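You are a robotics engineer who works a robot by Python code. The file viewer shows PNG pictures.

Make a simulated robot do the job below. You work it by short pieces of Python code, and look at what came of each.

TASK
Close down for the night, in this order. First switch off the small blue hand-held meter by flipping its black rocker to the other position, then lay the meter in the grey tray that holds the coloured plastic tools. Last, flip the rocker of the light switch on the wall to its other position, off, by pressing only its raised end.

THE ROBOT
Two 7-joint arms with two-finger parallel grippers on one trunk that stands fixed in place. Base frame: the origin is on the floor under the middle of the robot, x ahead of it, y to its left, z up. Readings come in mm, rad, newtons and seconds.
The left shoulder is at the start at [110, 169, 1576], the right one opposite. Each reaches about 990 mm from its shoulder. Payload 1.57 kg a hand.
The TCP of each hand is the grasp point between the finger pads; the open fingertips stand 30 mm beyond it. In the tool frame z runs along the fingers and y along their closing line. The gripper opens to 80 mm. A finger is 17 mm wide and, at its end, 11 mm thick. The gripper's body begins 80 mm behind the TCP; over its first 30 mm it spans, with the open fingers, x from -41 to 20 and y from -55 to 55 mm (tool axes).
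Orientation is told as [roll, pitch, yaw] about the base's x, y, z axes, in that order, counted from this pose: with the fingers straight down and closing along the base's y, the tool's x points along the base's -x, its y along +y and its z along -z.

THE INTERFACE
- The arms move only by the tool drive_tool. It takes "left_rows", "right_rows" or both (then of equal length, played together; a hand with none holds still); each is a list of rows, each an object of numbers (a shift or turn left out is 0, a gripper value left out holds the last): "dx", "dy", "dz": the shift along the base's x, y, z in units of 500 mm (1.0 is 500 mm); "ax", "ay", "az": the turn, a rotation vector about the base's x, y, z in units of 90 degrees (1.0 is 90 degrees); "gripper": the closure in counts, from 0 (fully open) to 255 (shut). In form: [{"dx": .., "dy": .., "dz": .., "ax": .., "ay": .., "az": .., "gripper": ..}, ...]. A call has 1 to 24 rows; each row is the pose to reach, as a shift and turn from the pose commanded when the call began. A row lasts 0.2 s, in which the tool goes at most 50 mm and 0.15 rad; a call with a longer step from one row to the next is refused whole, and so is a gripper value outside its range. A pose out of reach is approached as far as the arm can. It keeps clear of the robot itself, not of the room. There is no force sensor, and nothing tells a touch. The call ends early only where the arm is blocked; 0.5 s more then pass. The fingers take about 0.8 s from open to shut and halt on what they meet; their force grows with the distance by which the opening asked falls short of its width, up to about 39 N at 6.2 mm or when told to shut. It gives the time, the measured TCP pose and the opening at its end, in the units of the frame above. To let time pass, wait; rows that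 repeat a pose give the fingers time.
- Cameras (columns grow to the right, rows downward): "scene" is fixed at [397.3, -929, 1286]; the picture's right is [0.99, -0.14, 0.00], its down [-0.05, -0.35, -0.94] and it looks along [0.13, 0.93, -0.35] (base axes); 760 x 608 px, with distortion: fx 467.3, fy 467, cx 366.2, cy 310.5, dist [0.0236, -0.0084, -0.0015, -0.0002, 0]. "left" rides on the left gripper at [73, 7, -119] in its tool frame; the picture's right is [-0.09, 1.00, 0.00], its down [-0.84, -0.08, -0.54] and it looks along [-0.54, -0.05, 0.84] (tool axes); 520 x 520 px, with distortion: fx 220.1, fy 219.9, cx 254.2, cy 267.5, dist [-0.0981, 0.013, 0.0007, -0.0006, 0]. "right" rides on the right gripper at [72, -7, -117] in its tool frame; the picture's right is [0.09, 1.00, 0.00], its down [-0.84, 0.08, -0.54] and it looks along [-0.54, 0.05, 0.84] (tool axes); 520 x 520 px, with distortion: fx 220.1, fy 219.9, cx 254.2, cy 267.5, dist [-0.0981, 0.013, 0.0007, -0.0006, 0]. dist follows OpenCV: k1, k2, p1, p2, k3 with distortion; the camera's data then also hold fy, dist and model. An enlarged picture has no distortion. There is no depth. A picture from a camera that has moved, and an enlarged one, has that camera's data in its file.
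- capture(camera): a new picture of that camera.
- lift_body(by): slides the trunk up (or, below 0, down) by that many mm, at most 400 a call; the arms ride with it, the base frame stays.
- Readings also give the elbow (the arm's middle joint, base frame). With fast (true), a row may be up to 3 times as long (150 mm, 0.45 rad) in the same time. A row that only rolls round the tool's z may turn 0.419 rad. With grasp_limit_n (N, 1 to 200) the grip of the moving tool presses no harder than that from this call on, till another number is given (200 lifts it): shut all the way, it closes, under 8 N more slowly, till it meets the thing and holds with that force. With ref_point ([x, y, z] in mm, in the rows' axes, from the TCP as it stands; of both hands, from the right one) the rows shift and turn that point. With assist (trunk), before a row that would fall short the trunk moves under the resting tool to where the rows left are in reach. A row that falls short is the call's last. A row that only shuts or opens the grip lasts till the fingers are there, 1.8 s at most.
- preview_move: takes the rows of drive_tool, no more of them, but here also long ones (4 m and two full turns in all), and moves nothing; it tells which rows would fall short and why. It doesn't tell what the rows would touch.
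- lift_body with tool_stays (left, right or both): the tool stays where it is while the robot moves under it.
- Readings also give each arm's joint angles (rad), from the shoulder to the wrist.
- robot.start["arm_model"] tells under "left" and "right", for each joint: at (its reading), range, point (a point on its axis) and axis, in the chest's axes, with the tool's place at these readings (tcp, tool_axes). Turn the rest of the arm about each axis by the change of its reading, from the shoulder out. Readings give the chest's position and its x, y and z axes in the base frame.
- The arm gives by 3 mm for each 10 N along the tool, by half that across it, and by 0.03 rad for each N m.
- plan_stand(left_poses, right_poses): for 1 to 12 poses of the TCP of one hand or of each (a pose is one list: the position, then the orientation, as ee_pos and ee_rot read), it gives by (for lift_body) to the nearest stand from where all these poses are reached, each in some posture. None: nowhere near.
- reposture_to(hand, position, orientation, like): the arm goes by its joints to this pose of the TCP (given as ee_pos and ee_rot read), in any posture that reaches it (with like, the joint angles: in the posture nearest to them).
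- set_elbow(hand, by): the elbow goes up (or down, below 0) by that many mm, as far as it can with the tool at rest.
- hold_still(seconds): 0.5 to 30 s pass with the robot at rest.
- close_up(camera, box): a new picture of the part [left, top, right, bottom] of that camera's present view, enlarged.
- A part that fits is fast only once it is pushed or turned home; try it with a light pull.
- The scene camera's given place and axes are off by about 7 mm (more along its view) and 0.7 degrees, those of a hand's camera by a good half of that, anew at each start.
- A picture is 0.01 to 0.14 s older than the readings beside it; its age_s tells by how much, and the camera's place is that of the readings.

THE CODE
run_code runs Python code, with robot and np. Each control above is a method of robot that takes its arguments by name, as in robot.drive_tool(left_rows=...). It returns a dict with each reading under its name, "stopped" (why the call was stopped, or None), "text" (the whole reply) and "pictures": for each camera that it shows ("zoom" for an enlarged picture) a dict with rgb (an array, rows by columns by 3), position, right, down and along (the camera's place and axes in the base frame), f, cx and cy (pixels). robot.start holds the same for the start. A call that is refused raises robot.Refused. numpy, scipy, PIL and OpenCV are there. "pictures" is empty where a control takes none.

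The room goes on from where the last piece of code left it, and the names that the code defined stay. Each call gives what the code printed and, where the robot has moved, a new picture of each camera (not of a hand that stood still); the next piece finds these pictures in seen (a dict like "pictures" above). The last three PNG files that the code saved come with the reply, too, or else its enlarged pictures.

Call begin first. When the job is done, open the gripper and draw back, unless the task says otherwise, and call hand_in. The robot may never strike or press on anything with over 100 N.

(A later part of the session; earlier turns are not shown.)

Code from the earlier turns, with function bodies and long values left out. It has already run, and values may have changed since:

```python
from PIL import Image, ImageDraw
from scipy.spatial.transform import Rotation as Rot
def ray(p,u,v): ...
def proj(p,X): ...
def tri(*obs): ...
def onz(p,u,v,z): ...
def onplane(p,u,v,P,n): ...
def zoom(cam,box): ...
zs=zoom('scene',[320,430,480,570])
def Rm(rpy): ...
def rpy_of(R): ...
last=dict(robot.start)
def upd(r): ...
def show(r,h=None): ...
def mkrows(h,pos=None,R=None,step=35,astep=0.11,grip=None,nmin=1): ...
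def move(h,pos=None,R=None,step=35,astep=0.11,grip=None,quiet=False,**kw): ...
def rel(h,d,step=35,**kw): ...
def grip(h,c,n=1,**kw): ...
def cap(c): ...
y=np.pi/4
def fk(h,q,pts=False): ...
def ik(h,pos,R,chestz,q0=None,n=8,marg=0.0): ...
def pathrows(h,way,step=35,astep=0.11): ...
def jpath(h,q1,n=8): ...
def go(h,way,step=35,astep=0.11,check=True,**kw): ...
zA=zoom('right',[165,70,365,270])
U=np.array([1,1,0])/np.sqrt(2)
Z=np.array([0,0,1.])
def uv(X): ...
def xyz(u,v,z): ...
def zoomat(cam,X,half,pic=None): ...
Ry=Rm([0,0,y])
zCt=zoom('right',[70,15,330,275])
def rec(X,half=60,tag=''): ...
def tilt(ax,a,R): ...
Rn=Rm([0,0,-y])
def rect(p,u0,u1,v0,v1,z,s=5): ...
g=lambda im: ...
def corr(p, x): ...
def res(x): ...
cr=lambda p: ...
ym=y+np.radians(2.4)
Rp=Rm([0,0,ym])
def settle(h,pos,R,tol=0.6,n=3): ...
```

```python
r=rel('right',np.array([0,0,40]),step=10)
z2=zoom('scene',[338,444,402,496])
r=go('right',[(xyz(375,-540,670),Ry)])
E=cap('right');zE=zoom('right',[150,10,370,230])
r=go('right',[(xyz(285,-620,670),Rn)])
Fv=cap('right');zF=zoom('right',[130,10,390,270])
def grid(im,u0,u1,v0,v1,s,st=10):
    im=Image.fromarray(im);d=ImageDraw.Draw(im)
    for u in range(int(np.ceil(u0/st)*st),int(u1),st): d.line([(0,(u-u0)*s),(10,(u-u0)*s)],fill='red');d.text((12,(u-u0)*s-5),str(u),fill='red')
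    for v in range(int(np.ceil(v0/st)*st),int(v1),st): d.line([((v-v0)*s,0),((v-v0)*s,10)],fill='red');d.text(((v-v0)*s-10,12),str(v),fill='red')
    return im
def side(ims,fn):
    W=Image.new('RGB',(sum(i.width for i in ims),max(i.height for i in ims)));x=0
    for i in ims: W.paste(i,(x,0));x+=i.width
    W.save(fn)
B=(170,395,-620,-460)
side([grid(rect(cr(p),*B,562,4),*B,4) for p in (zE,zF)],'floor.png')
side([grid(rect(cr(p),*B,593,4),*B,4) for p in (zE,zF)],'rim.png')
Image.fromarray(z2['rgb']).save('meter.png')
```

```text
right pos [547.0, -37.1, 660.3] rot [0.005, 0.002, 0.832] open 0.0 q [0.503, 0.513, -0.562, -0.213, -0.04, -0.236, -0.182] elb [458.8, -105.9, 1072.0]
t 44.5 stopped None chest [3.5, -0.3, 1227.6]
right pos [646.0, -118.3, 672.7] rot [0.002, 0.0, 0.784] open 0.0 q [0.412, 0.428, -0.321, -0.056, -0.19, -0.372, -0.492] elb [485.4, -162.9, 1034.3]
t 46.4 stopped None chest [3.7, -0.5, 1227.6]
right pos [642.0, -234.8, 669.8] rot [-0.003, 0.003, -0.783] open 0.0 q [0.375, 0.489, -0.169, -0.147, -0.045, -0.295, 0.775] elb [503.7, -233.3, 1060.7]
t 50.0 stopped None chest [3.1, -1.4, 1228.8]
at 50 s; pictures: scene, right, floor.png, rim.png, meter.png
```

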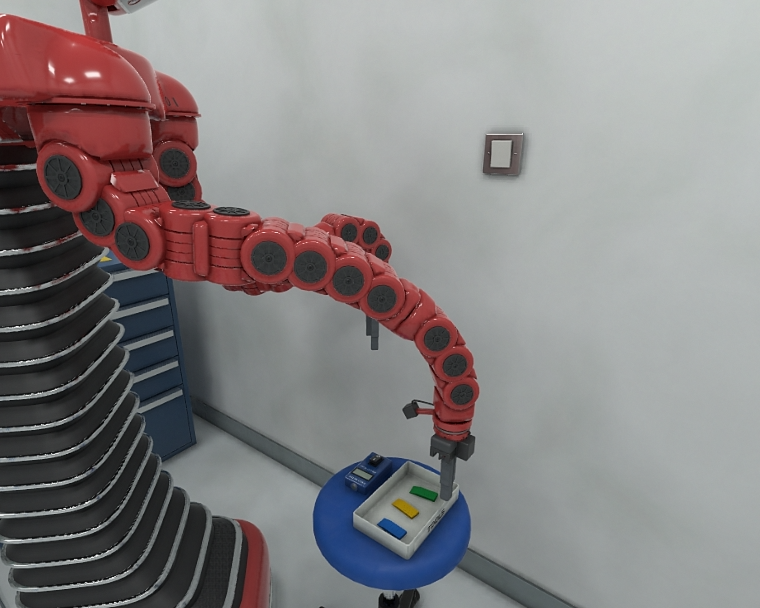

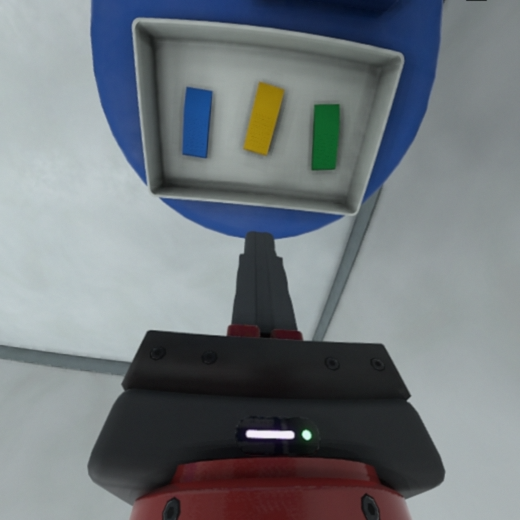

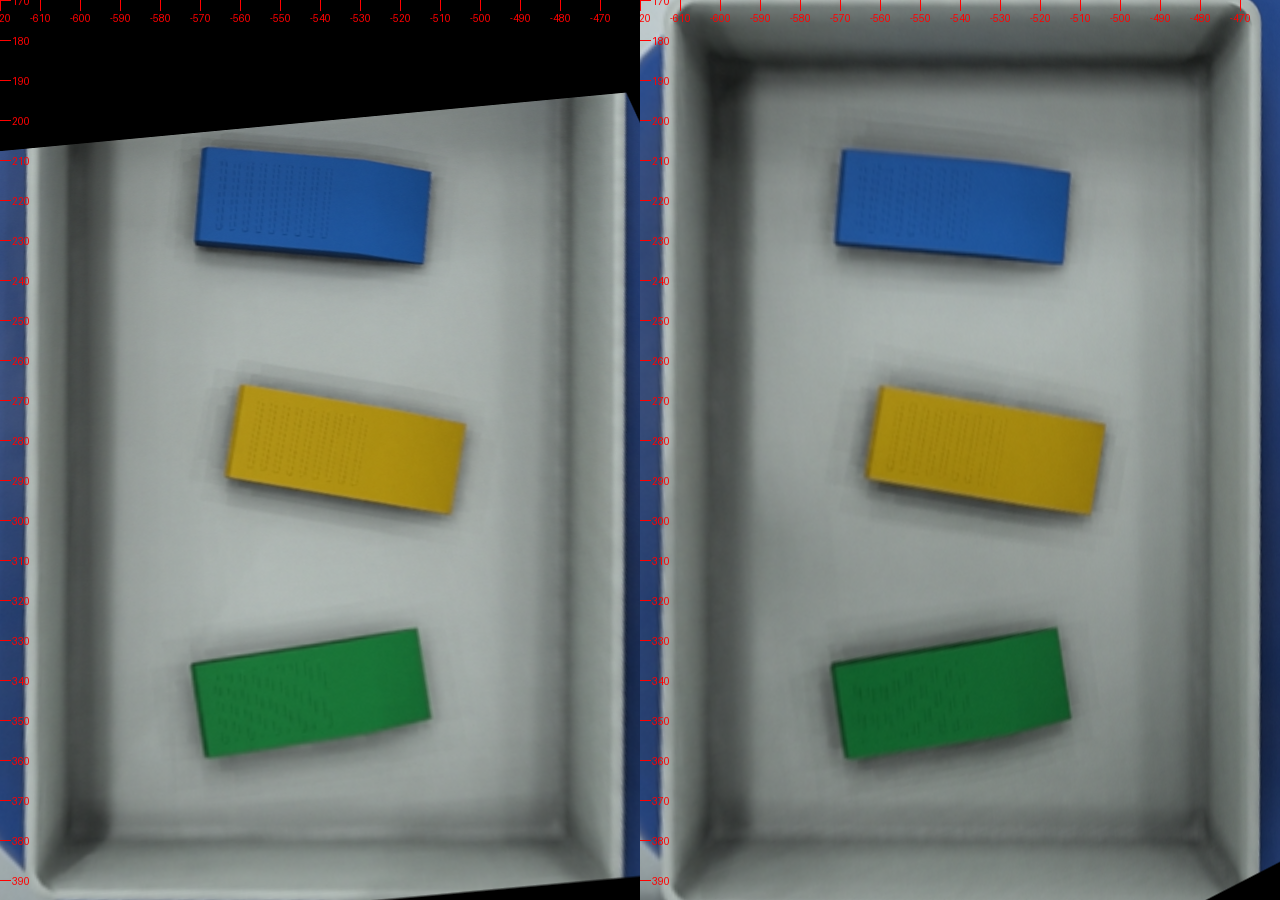

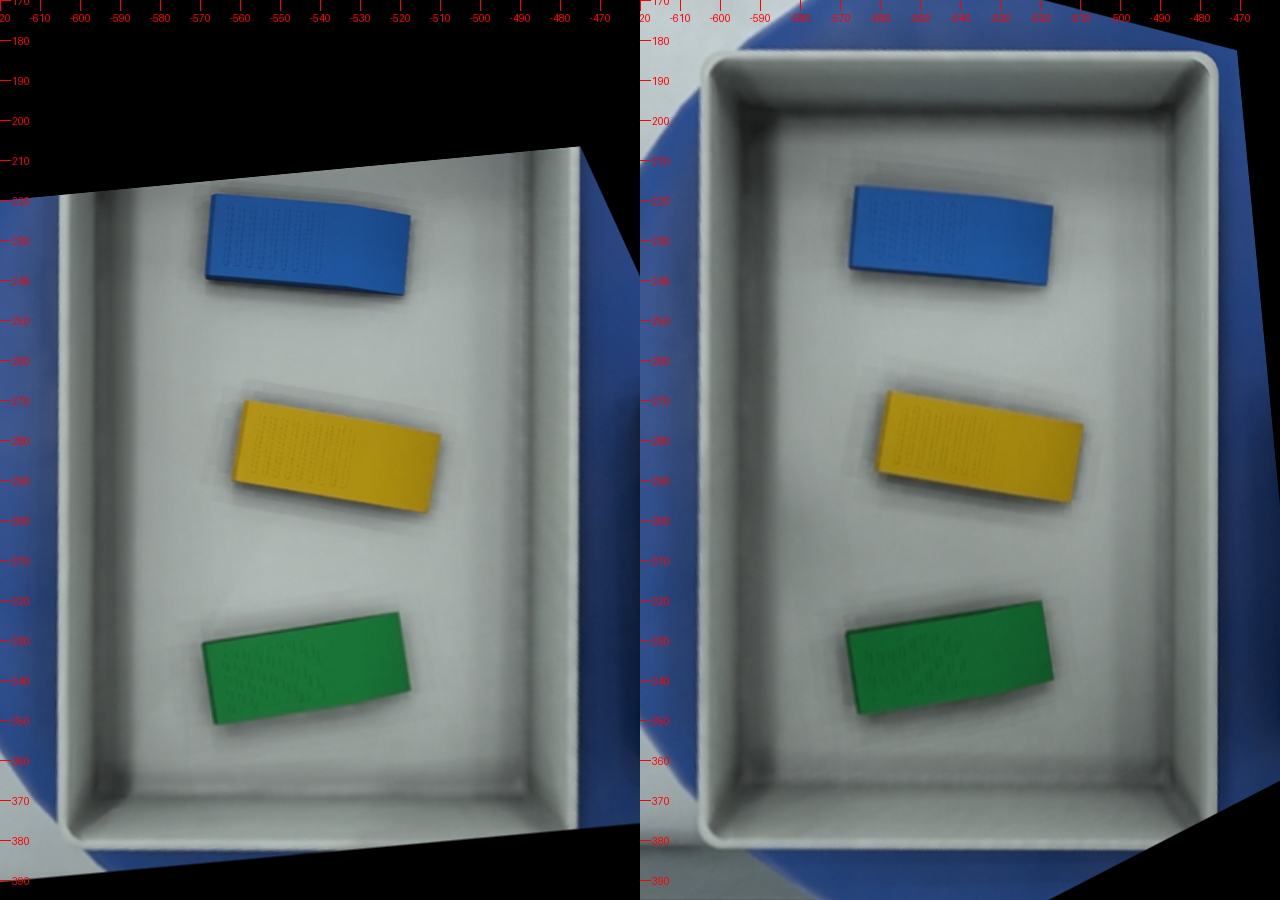

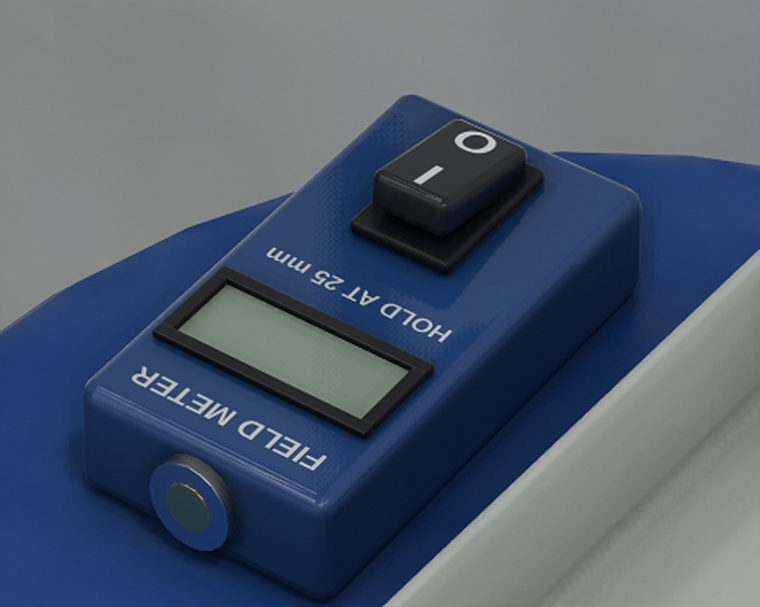

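```python
# corner points picked in the rectified floor pictures, mapped back to pixels
def rp(p,px,py,z=562,s=4): return proj(cr(p),xyz(170+py/s,-620+px/s,z))[0]
pts={'blue1':((130,145),(193,164),(204,147),(204,149)),'blue2':((246,170),(320,193),(431,172),(431,173)),'blue3':((238,222),(316,252),(424,265),(423,265)),
'yel1':((149,279),(230,311),(241,384),(241,385)),'yel2':((249,305),(333,340),(466,424),(466,425)),'yel3':((240,346),(327,379),(451,515),(451,515)),'yel4':((143,322),(228,357),(226,477),(226,477)),
'gr2':((221,392),(312,424),(417,628),(417,627)),'gr3':((224,427),(317,456),(431,718),(431,718)),'gr4':((135,434),(233,463),(205,758),(205,759))}
for n,(a,c,e,f) in pts.items():
    X,er=tri((cr(zA),*a),(cr(zCt),*c),(cr(zE),*rp(zE,*e)),(cr(zF),*rp(zF,*f)));print(n,uv(X),er)
# heights from the scene camera
def hgt(p,top,bot,X):
    o,d=ray(p,*top);T=o+d*((X-o)@d)
    zz=np.arange(0,60,.1);q=proj(p,T-zz[:,None]*Z);return zz[np.argmin(abs(q[:,1]-bot))]
print('tray',hgt(zs,(417,503),561,xyz(183,-604,593)),hgt(zs,(177,358),420,xyz(183,-476,593)))
print('meter',hgt(z2,(322,503),600,xyz(266,-443,583)),hgt(z2,(640,192),295,xyz(373,-440,583)))
zw=zoom('scene',[372,478,444,544])
for n,a,s in [('floorcorner',(65,85),(120,95))]:
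    print(uv(tri((cr(zA),*a),(cr(zCt),*s))[0]))
```

```text
blue1 [ 208.671 -568.456  566.562] [0.503 0.471 0.279 0.109]
blue2 [ 213.171 -512.133  561.945] [0.693 0.717 0.214 0.123]
blue3 [ 236.02  -513.856  560.551] [0.481 0.454 0.152 0.203]
yel1 [ 266.565 -559.43   564.863] [0.711 0.519 0.298 0.242]
yel2 [ 276.101 -503.544  561.761] [0.382 0.212 0.15  0.171]
yel3 [ 299.016 -506.627  559.199] [0.625 0.435 0.253 0.17 ]
yel4 [ 289.506 -562.942  565.683] [0.417 0.476 0.4   0.537]
gr2 [ 327.281 -515.472  561.152] [0.568 0.292 0.223 0.375]
gr3 [ 350.047 -511.887  560.833] [0.807 0.335 0.319 0.257]
gr4 [ 359.44  -568.516  562.886] [0.617 0.332 0.243 0.144]
tray 32.0 36.1
meter 22.200000000000003 24.900000000000002
[ 188.111 -599.374  557.846]
at 50 s; pictures: 111_zoom.png
```

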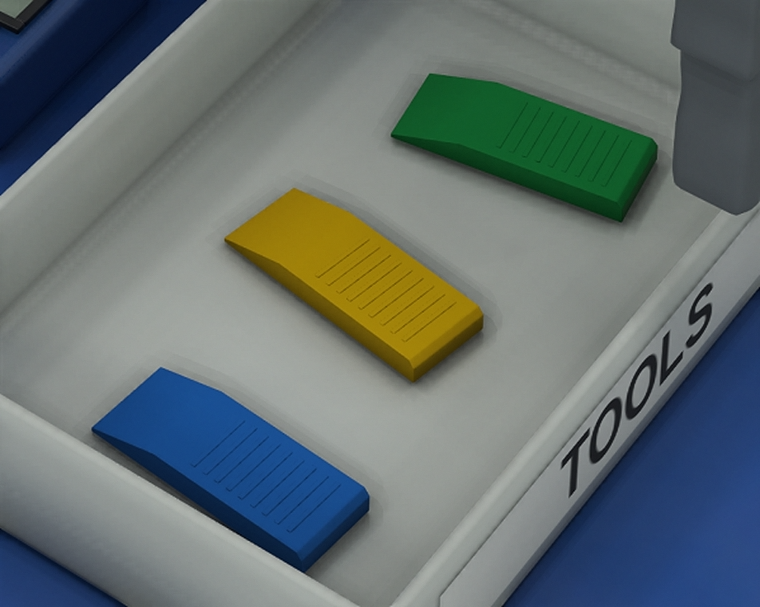

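```python
r=go('right',[(xyz(251,-537,670),Ry)])
r=go('right',[(xyz(251,-537,625),Ry)],step=15)
settle('right',xyz(251,-537,622),Ry)
r=rel('right',[0,0,-24],step=5);print(uv(last['right_ee_pos']))
z1=zoom('right',[200,170,320,290]);z2=zoom('scene',[365,480,437,546])
```

```text
right pos [556.9, -201.3, 668.5] rot [0.002, -0.006, 0.786] open 0.0 q [0.904, 0.545, -0.618, -0.234, 0.103, -0.216, -0.536] elb [450.1, -228.6, 1083.3]
t 53.7 stopped None chest [3.5, -0.3, 1223.8]
right pos [557.2, -203.8, 626.7] rot [-0.001, 0.002, 0.783] open 0.0 q [0.764, 0.48, -0.464, -0.22, -0.188, -0.204, -0.468] elb [457.5, -232.7, 1044.7]
t 54.7 stopped None chest [3.9, -1.0, 1230.3]
settled [ 250.316 -536.835  622.3  ] [-0.001, -0.001, 0.79]
right pos [557.5, -202.8, 599.1] rot [0.001, 0.004, 0.792] open 0.0 q [0.696, 0.442, -0.393, -0.197, -0.295, -0.209, -0.475] elb [456.8, -233.9, 1014.7]
t 58.2 stopped None chest [3.8, -0.9, 1230.3]
[ 250.811 -537.613  599.1  ]
at 58 s; pictures: scene, right, 120_zoom.png, 121_zoom.png
```

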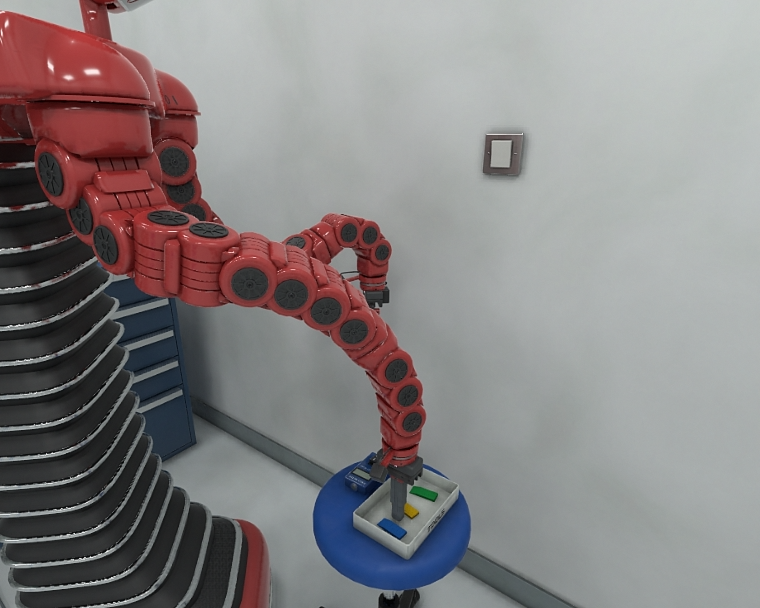

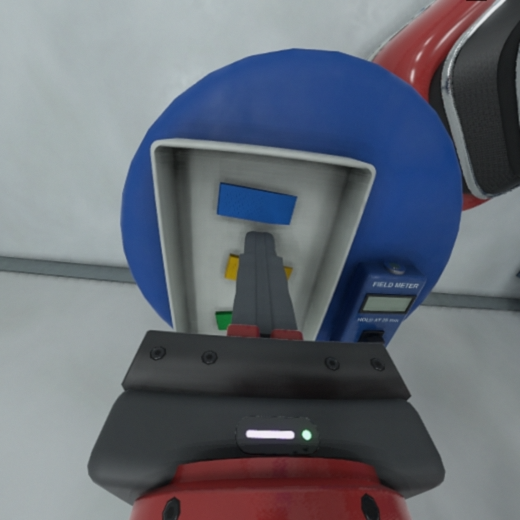

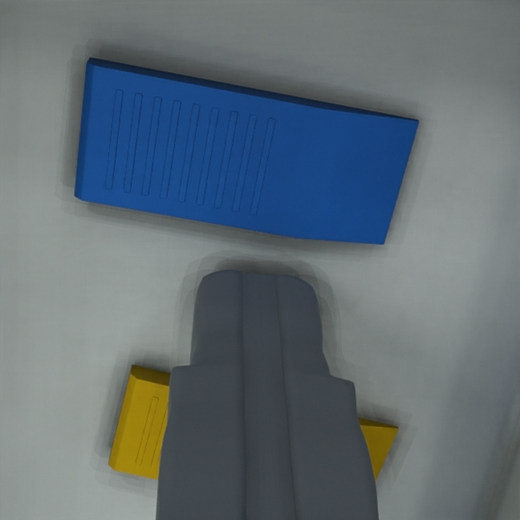

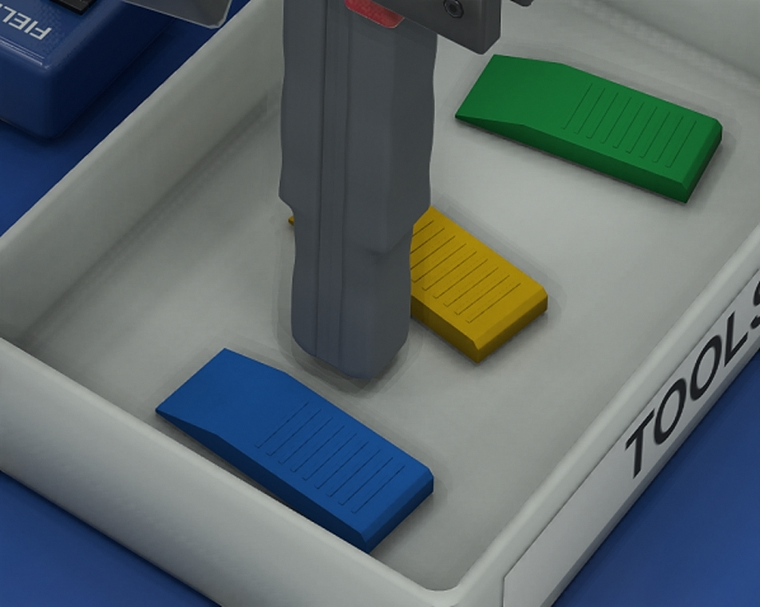

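```python
for n,k,q in [('blue2','blue2',(419,120)),('blue3','blue3',(384,244)),('yel2','yel2',(398,428))]:
    a,c,e,f=pts[k]
    X,er=tri((cr(zA),*a),(cr(zCt),*c),(cr(zE),*rp(zE,*e)),(cr(zF),*rp(zF,*f)),(cr(z1),*q));print(n,uv(X),er)
for dz in [-3,-2,-1.5]:
    r=upd(robot.drive_tool(right_rows=[dict(dz=dz/1000),dict(dz=dz/500),dict(dz=dz/500)]));print(dz,uv(last['right_ee_pos']),last['right_ee_rot'])
z1=zoom('right',[200,170,320,290]);z2=zoom('scene',[365,480,437,546])
```

```text
blue2 [ 213.277 -512.246  562.193] [0.562 0.87  0.203 0.038 0.453]
blue3 [ 236.22  -514.003  561.649] [0.198 0.781 0.079 0.202 0.535]
yel2 [ 276.126 -503.674  562.172] [0.299 0.386 0.175 0.188 0.42 ]
-3 [ 250.881 -536.27   595.   ] [0.001, 0.004, 0.792]
-2 [ 251.164 -537.118  594.4  ] [0.001, 0.004, 0.792]
-1.5 [ 251.164 -537.118  594.4  ] [-0.001, 0.002, 0.792]
at 61 s; pictures: scene, right, 126_zoom.png, 127_zoom.png
```

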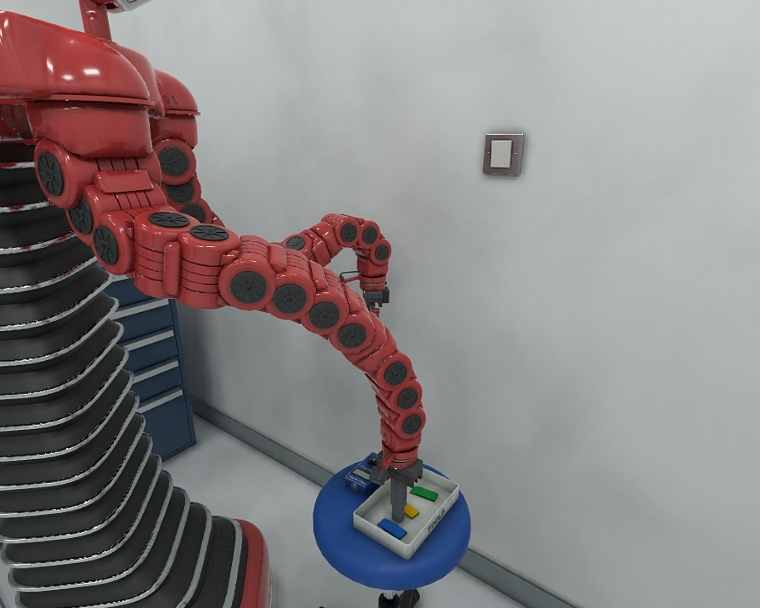

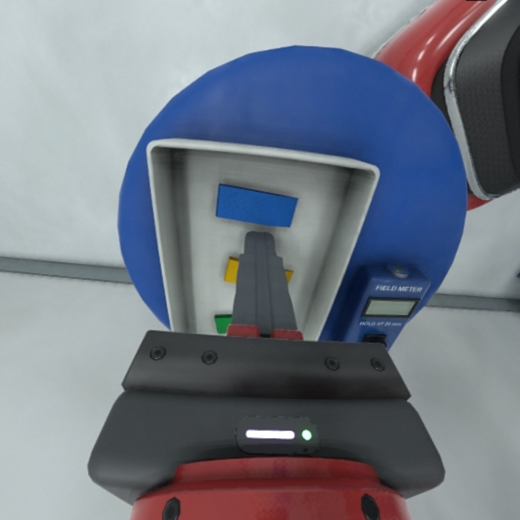

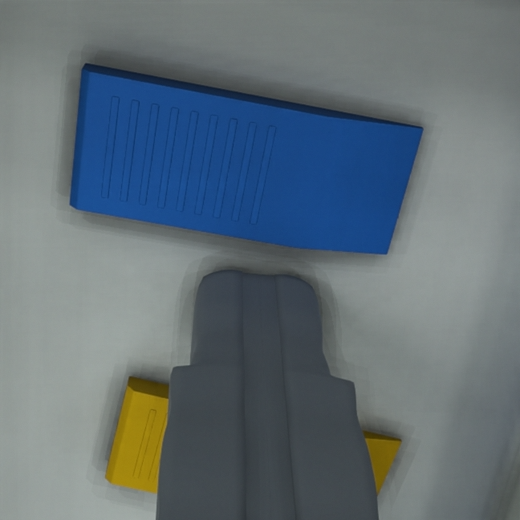

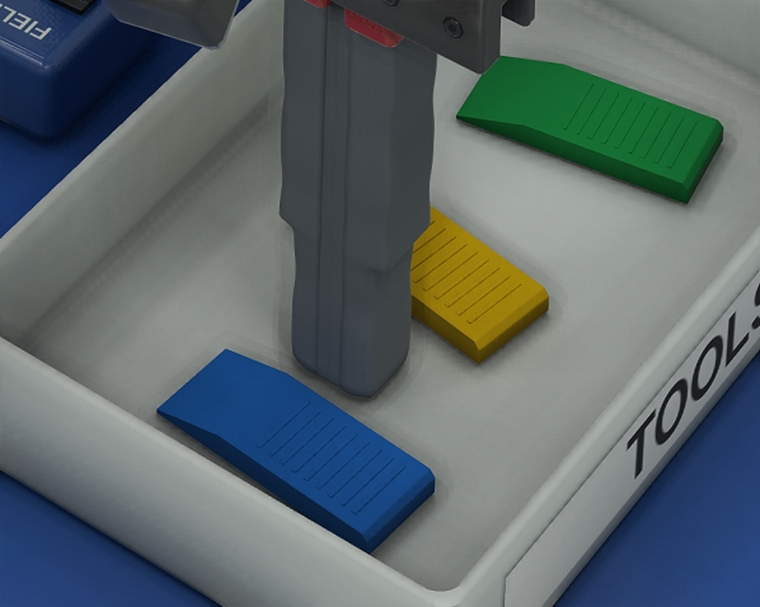

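```python
def nudge(h,d,n=2,hold=1):
    d=np.array(d,float)
    rows=[dict(dx=float(d[0]*i/n/500),dy=float(d[1]*i/n/500),dz=float(d[2]*i/n/500)) for i in range(1,n+1)]
    r=upd(robot.drive_tool(**{h+'_rows':rows+[rows[-1]]*hold}))
    print(uv(last[h+'_ee_pos']),last[h+'_ee_rot'],last[h+'_opening'],r['stopped']);return r
nudge('right',[0,0,4.5])
if last['right_ee_pos'][2]<595.7: nudge('right',[0,0,1.0])
nudge('right',22*U,n=8)
z1=zoom('right',[190,160,330,300]);z2=zoom('scene',[365,470,447,546])
```

```text
[ 251.447 -536.553  595.7  ] [-0.001, 0.003, 0.79] 0.0 None
[ 272.731 -537.048  595.3  ] [0.003, 0.004, 0.792] 0.0 None
at 64 s; pictures: scene, right, 131_zoom.png, 132_zoom.png
```

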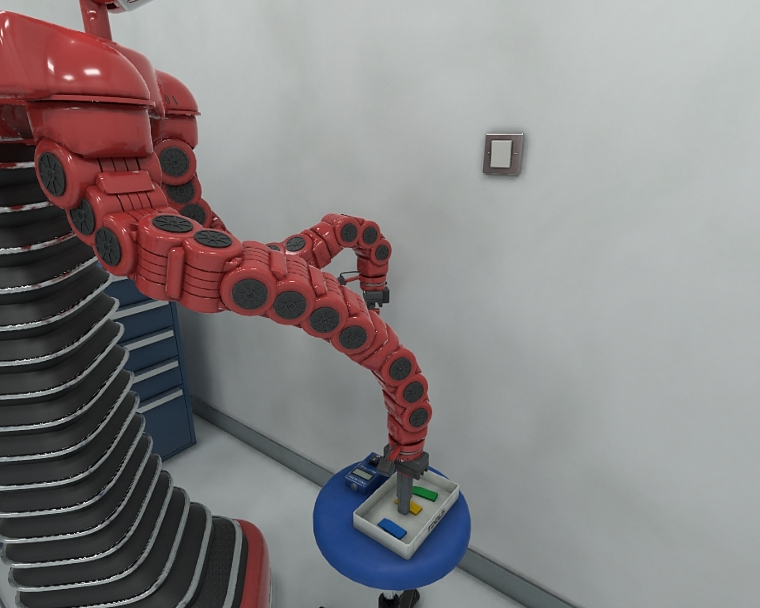

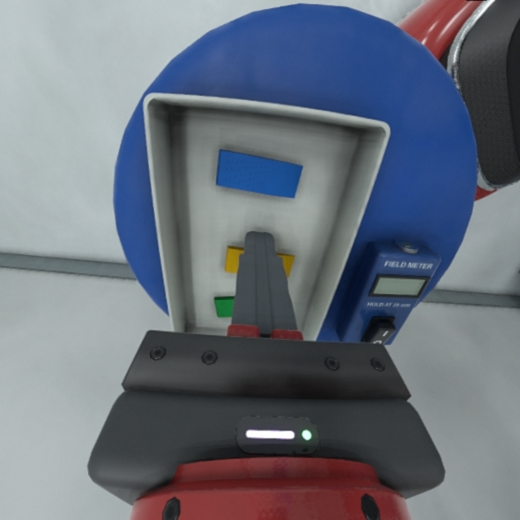

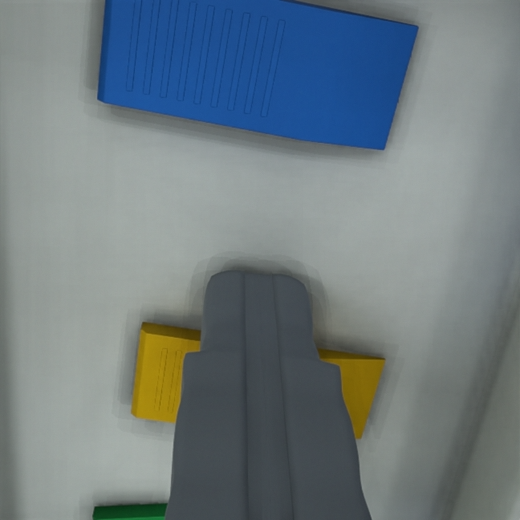

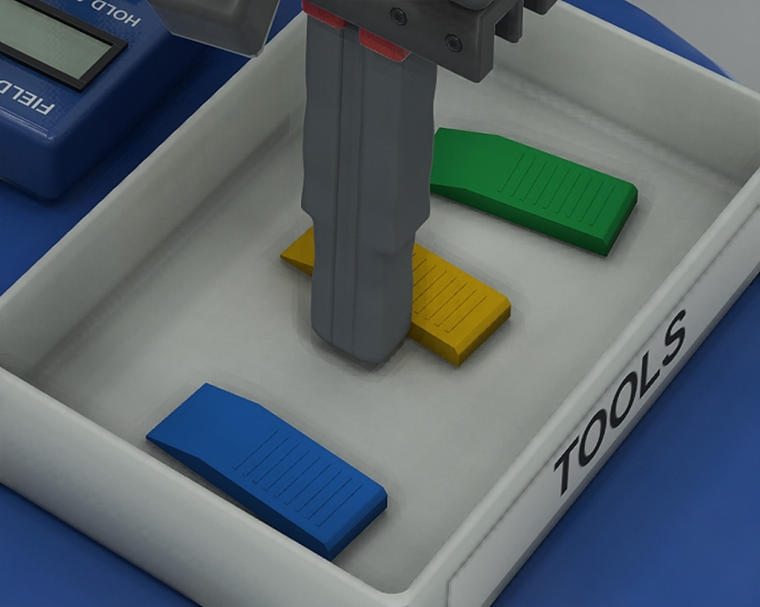

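```python
nudge('right',20.5*U+0.7*Z,n=8)
nudge('right',-4*U+2*Z,n=2,hold=0)
r=rel('right',[0,0,70],step=15)
r=go('right',[(xyz(360,-540,675),Ry)])
E=cap('right');zE=zoom('right',[140,0,380,240])
side([grid(rect(cr(zE),*B,563,4),*B,4),grid(rect(cr(zE),*B,593,4),*B,4)],'floor.png')
```

```text
[ 293.308 -536.694  595.9  ] [0.002, 0.002, 0.792] 0.0 None
[ 289.136 -537.189  599.8  ] [0.002, 0.002, 0.792] 0.0 None
right pos [584.8, -176.2, 669.2] rot [-0.002, 0.0, 0.792] open 0.0 q [0.794, 0.499, -0.534, -0.185, -0.096, -0.264, -0.449] elb [462.2, -216.0, 1071.5]
t 68.3 stopped None chest [2.7, -0.3, 1229.3]
right pos [634.7, -125.1, 675.6] rot [0.004, 0.001, 0.785] open 0.0 q [0.56, 0.408, -0.401, -0.042, -0.265, -0.389, -0.468] elb [475.8, -177.2, 1032.7]
t 69.6 stopped None chest [3.7, 0.3, 1227.6]
at 70 s; pictures: scene, right, floor.png
```

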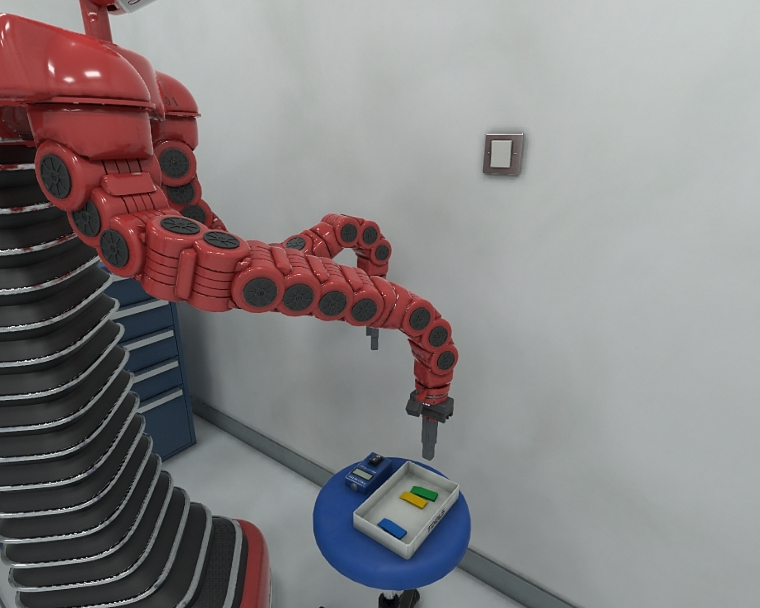

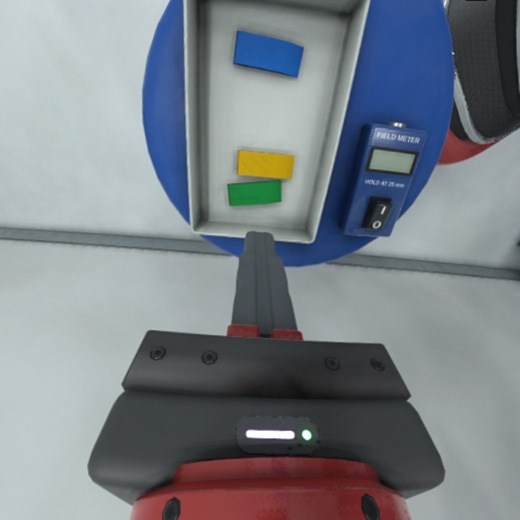

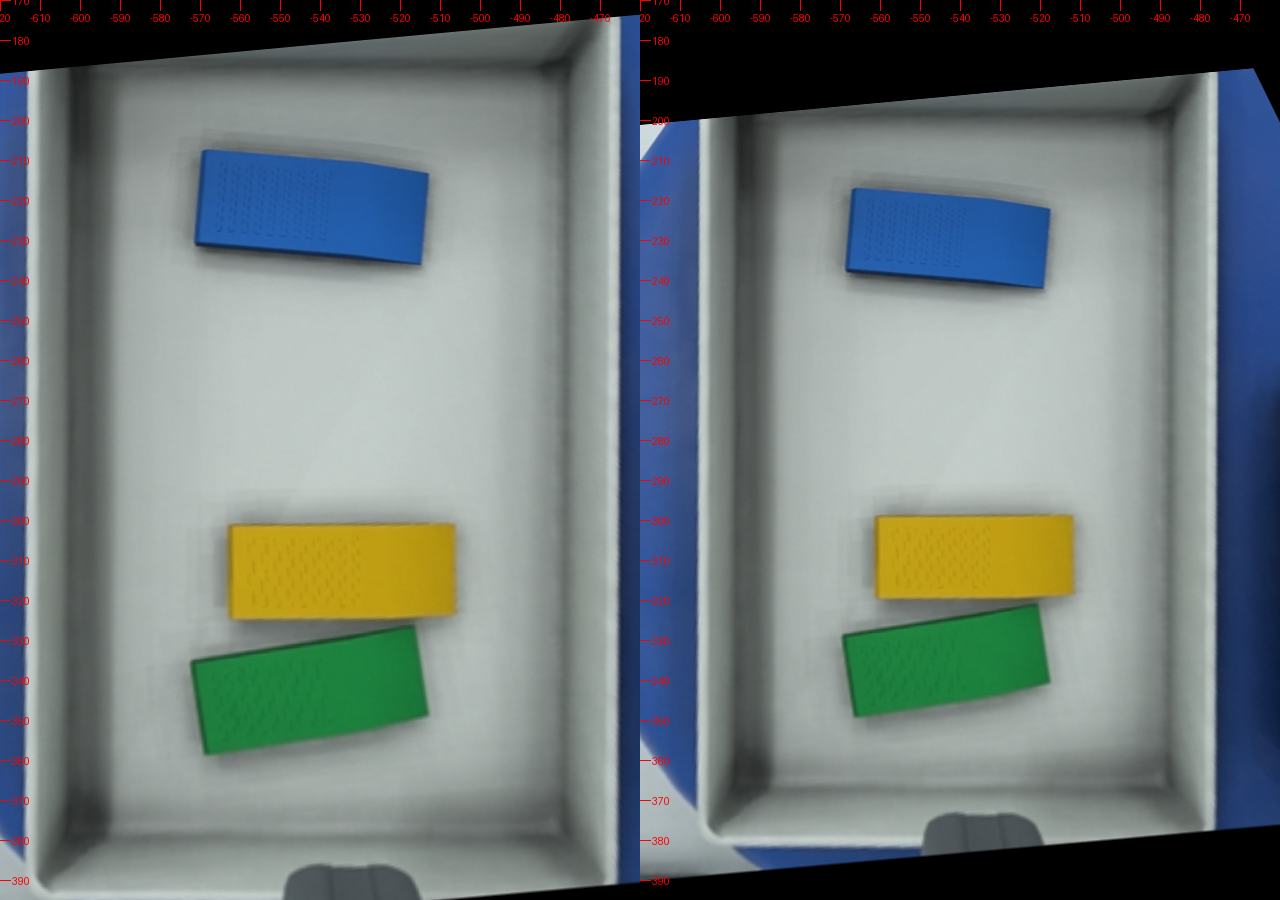

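```python
r=go('right',[(xyz(345,-414,660),Rp)])
grip('right',25)
G=cap('right');zG=zoomat('right',xyz(319,-414,583),80,G)
B2=(250,385,-490,-370)
side([grid(rect(cr(zG),*B2,583.5,5),*B2,5)],'floor.png')
print(robot.preview_move(right_rows=pathrows('right',[(xyz(318.5,-414.5,650),Rp),(xyz(318.5,-414.5,600),Rp),(xyz(318.5,-414.5,670),Rp),(xyz(268,-540,670),Rn),(xyz(268,-540,600),Rn)],step=45,astep=0.14))['text'])
```

```text
right pos [538.0, -50.8, 658.6] rot [-0.001, 0.001, 0.823] open 0.0 q [0.574, 0.506, -0.592, -0.218, -0.082, -0.227, -0.15] elb [449.8, -116.7, 1073.3]
t 71.0 stopped None chest [4.4, 0.3, 1233.4]
right pos [538.3, -50.3, 658.6] rot [0.001, 0.005, 0.821] open 71.7 q [0.571, 0.504, -0.586, -0.216, -0.086, -0.229, -0.154] elb [449.8, -116.7, 1073.3]
t 72.2 stopped None chest [4.5, 0.4, 1233.5]
right hand would fall short: row 5 (row 5: joint 3, 4 at its end (1 is at the shoulder); short by 5.0 mm and 0.0 rad; another posture of the arm reaches the last pose; with assist the robot looks for a place from which the rows are in reach)
at 72 s; pictures: scene, right, floor.png
```

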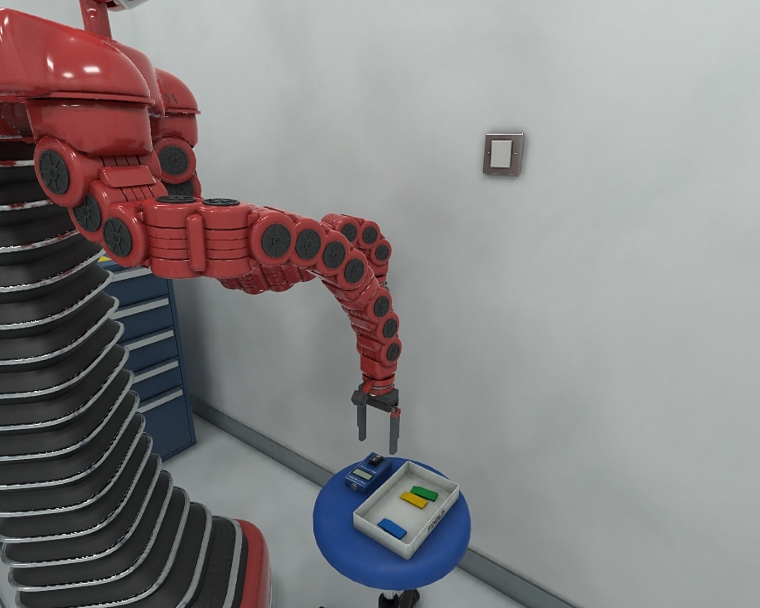

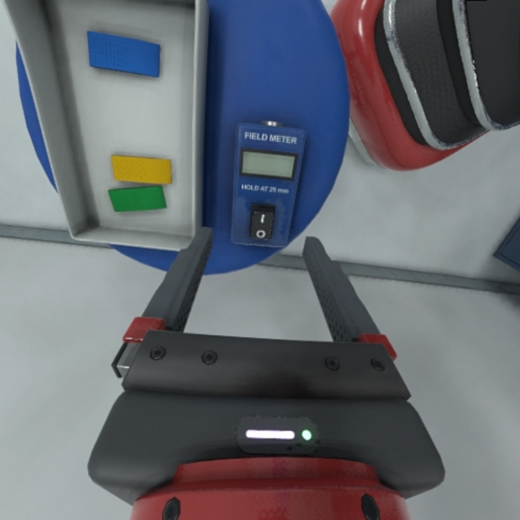

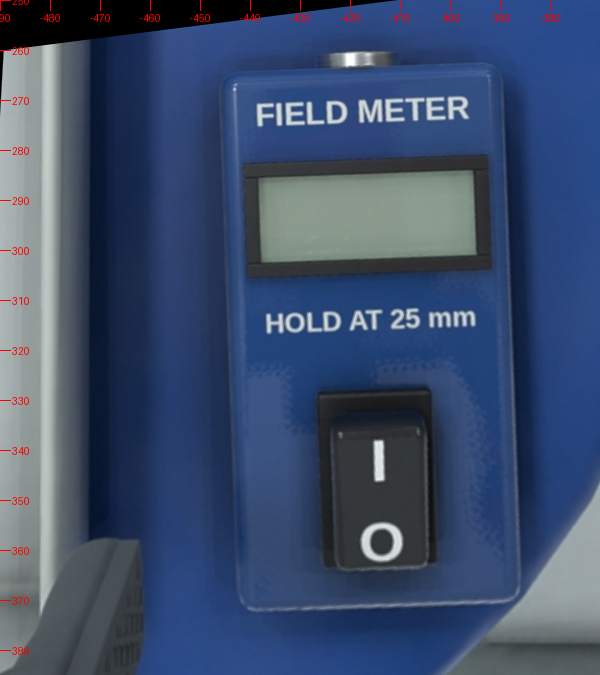

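```python
Rg=Rm([0,0,y+np.radians(2.1)])
r=go('right',[(xyz(317.3,-415.6,628),Rg)],step=12)
settle('right',xyz(317.3,-415.6,626),Rg)
nudge('right',[0,0,602.5-last['right_ee_pos'][2]],n=5)
z1=zoom('right',[180,140,340,300]);z2=zoom('scene',[335,435,410,500])
```

```text
right pos [516.8, -68.0, 629.6] rot [0.002, -0.008, 0.826] open 71.7 q [0.545, 0.497, -0.557, -0.257, -0.136, -0.169, -0.143] elb [448.5, -123.2, 1054.0]
t 73.8 stopped None chest [4.4, 0.4, 1233.5]
settled [ 317.42  -415.425  627.2  ] [0.0, 0.0, 0.829]
[ 318.481 -415.213  600.6  ] [0.002, 0.002, 0.829] 71.7 None
at 77 s; pictures: scene, right, 155_zoom.png, 156_zoom.png
```

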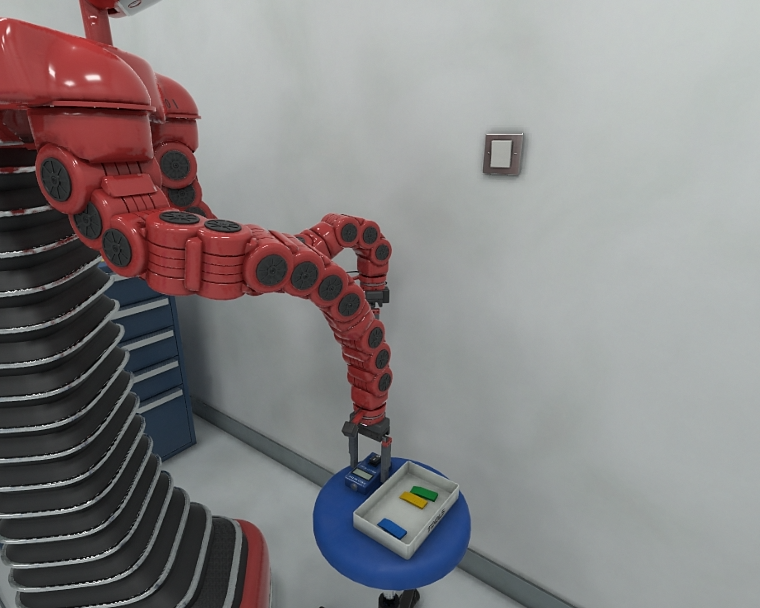

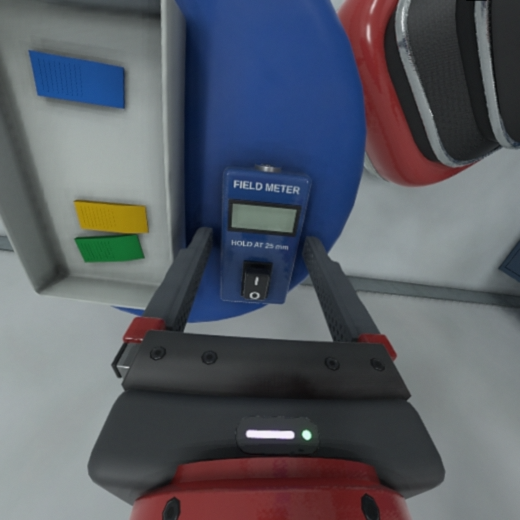

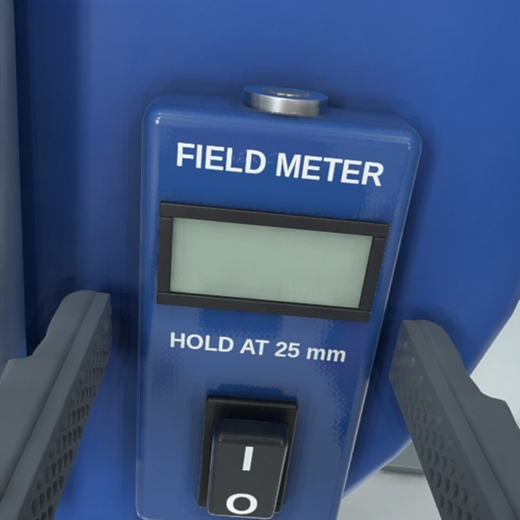

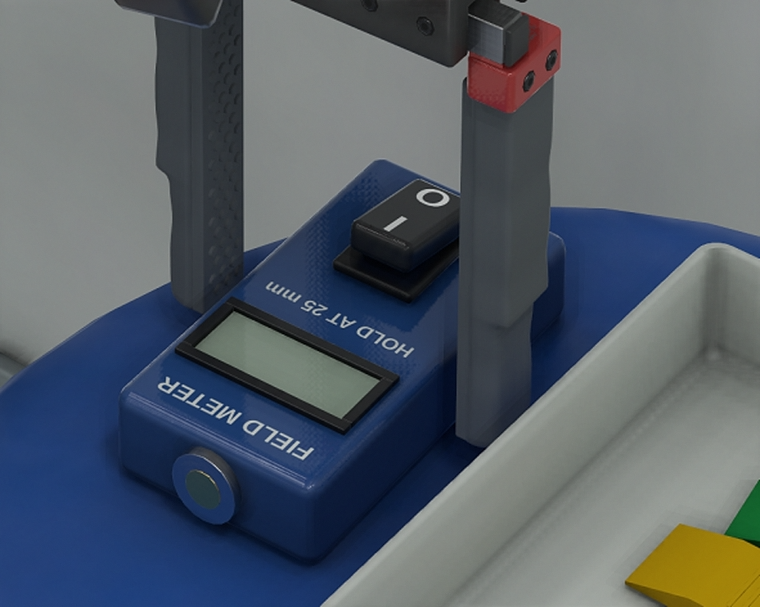

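```python
nudge('right',-0.6*U+1.3*Z)
grip('right',255,grasp_limit_n=25)
zg0=zoom('right',[180,140,340,310]);Pg=np.array(last['right_ee_pos']);Rgr=Rm(last['right_ee_rot']);print(uv(Pg))
nudge('right',[0,0,20],n=5)
zg1=zoom('right',[180,140,340,310]);z2=zoom('scene',[335,425,410,500])
```

```text
[ 318.057 -414.506  603.   ] [0.0, 0.0, 0.829] 71.7 None
right pos [518.3, -67.8, 602.8] rot [-0.002, 0.002, 0.829] open 57.8 q [0.565, 0.459, -0.525, -0.227, -0.318, -0.195, -0.082] elb [445.2, -134.0, 1022.4]
t 79.8 stopped None chest [2.5, -0.1, 1223.2]
[ 318.552 -414.435  602.8  ]
[ 317.986 -414.718  624.2  ] [0.001, 0.005, 0.828] 57.8 None
at 81 s; pictures: scene, right, 160_zoom.png, 162_zoom.png, 163_zoom.png
```

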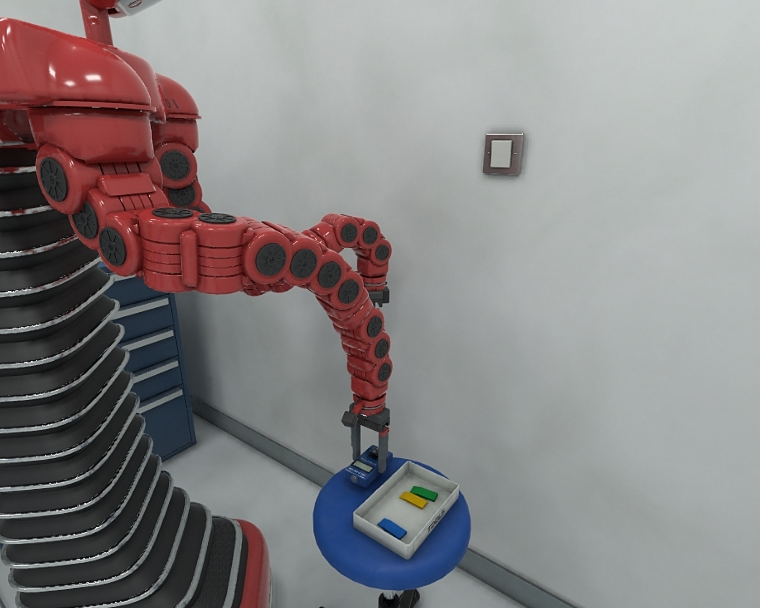

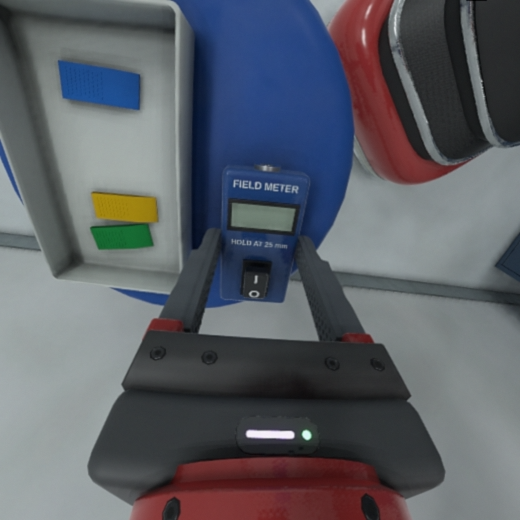

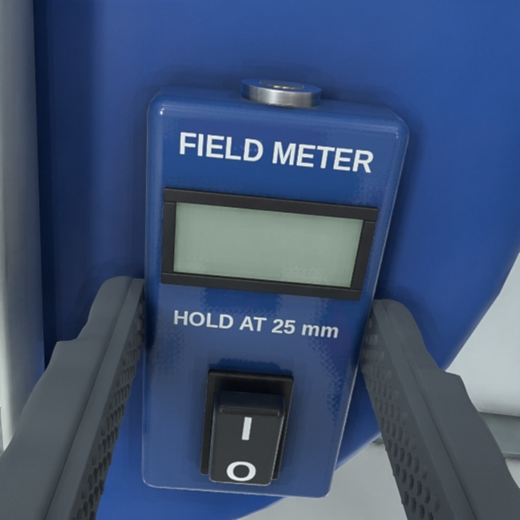

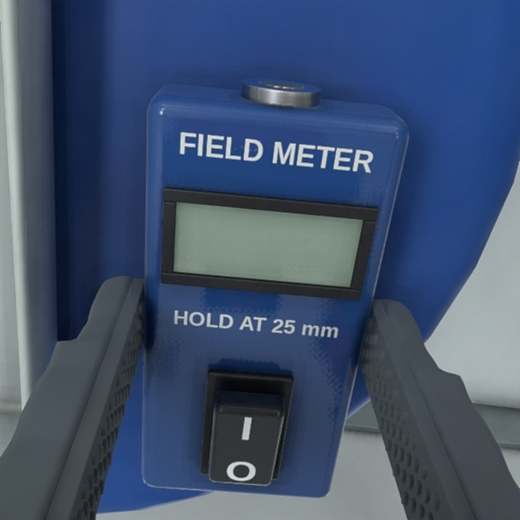

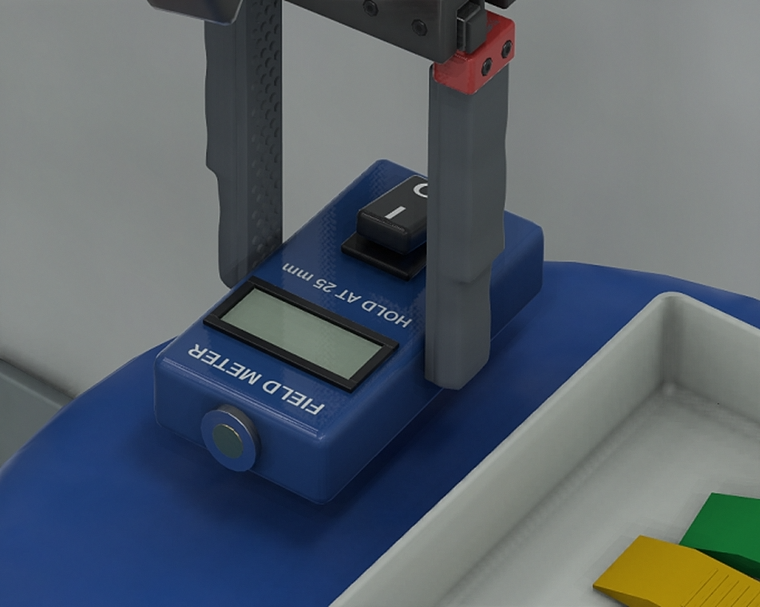

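```python
r=go('right',[(xyz(322,-416,655),Rg),(xyz(330,-450,668),Rg)],step=12)
r=go('right',[(xyz(268.5,-543.5,668),Rn)],step=12,astep=0.08)
settle('right',xyz(268.5,-543.5,665),Rn)
H=cap('right');zH=zoom('right',[150,100,370,320]);z2=zoom('scene',[345,450,470,570])
```

```text
right pos [551.9, -85.9, 667.5] rot [-0.008, -0.001, 0.821] open 57.8 q [0.588, 0.557, -0.602, -0.248, 0.15, -0.204, -0.328] elb [456.3, -132.1, 1085.0]
t 83.3 stopped None chest [3.8, 0.2, 1220.2]
right pos [573.2, -195.0, 667.1] rot [0.0, 0.001, -0.79] open 57.8 q [0.724, 0.543, -0.506, -0.244, 0.082, -0.208, 1.011] elb [470.0, -218.2, 1081.4]
t 88.1 stopped None chest [4.2, -0.5, 1226.5]
settled [ 269.196 -544.684  665.4  ] [-0.002, 0.004, -0.788]
at 91 s; pictures: scene, right, 173_zoom.png, 174_zoom.png
```

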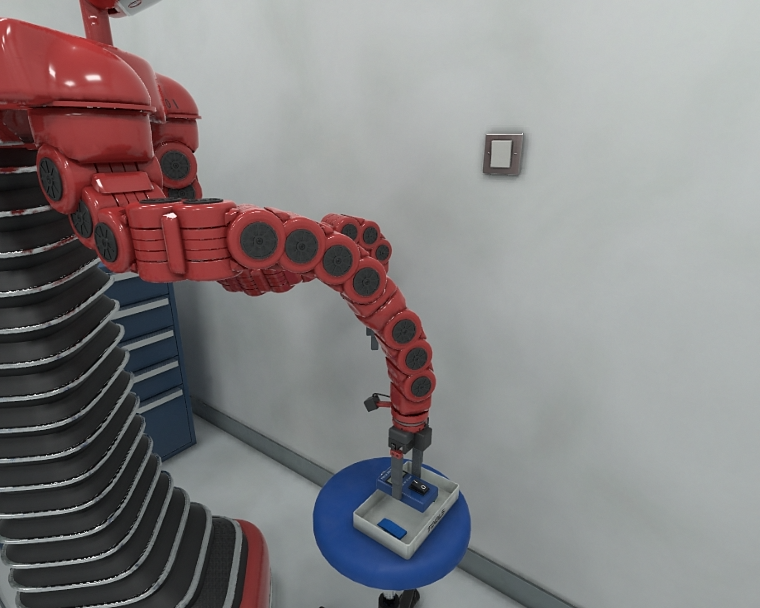

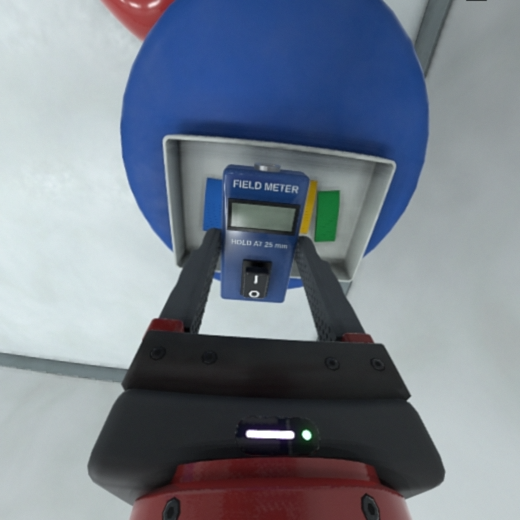

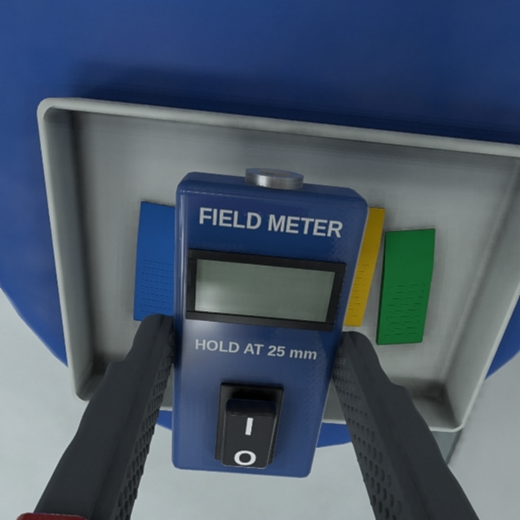

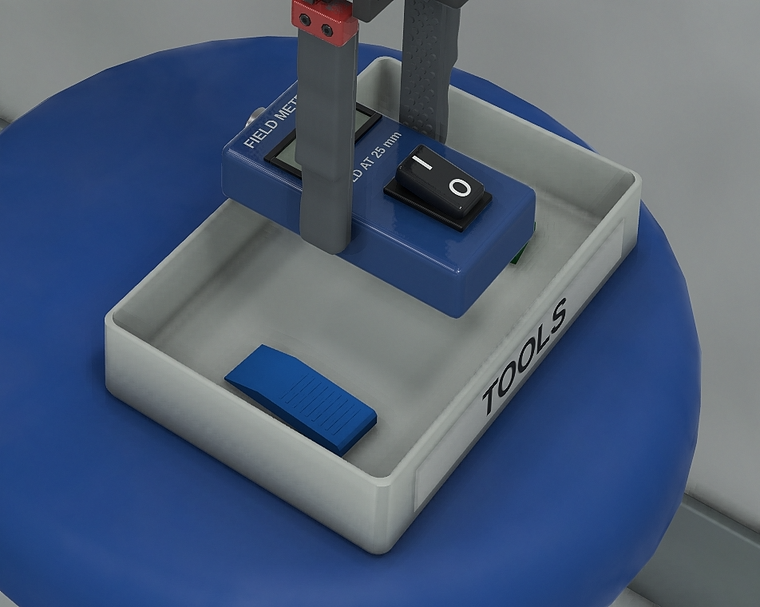

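```python
nudge('right',xyz(268.5,-543.7,643)-np.array(last['right_ee_pos']),n=5)
def chk():
    zH=zoom('right',[140,100,380,340]);zt=last['right_ee_pos'][2]-19.0
    B3=(215,325,-615,-465)
    side([grid(rect(cr(zH),*B3,z,3.5),*B3,3.5) for z in (zt,593.5,563)],'floor.png')
    Image.fromarray(zH['rgb']).save('hand.png')
    Image.fromarray(zoom('scene',[350,460,460,560])['rgb']).save('sc.png')
    return zH
zH=chk()
```

```text
[ 266.862 -542.209  642.6  ] [-0.002, 0.004, -0.788] 57.8 None
at 92 s; pictures: scene, right, floor.png, hand.png, sc.png
```

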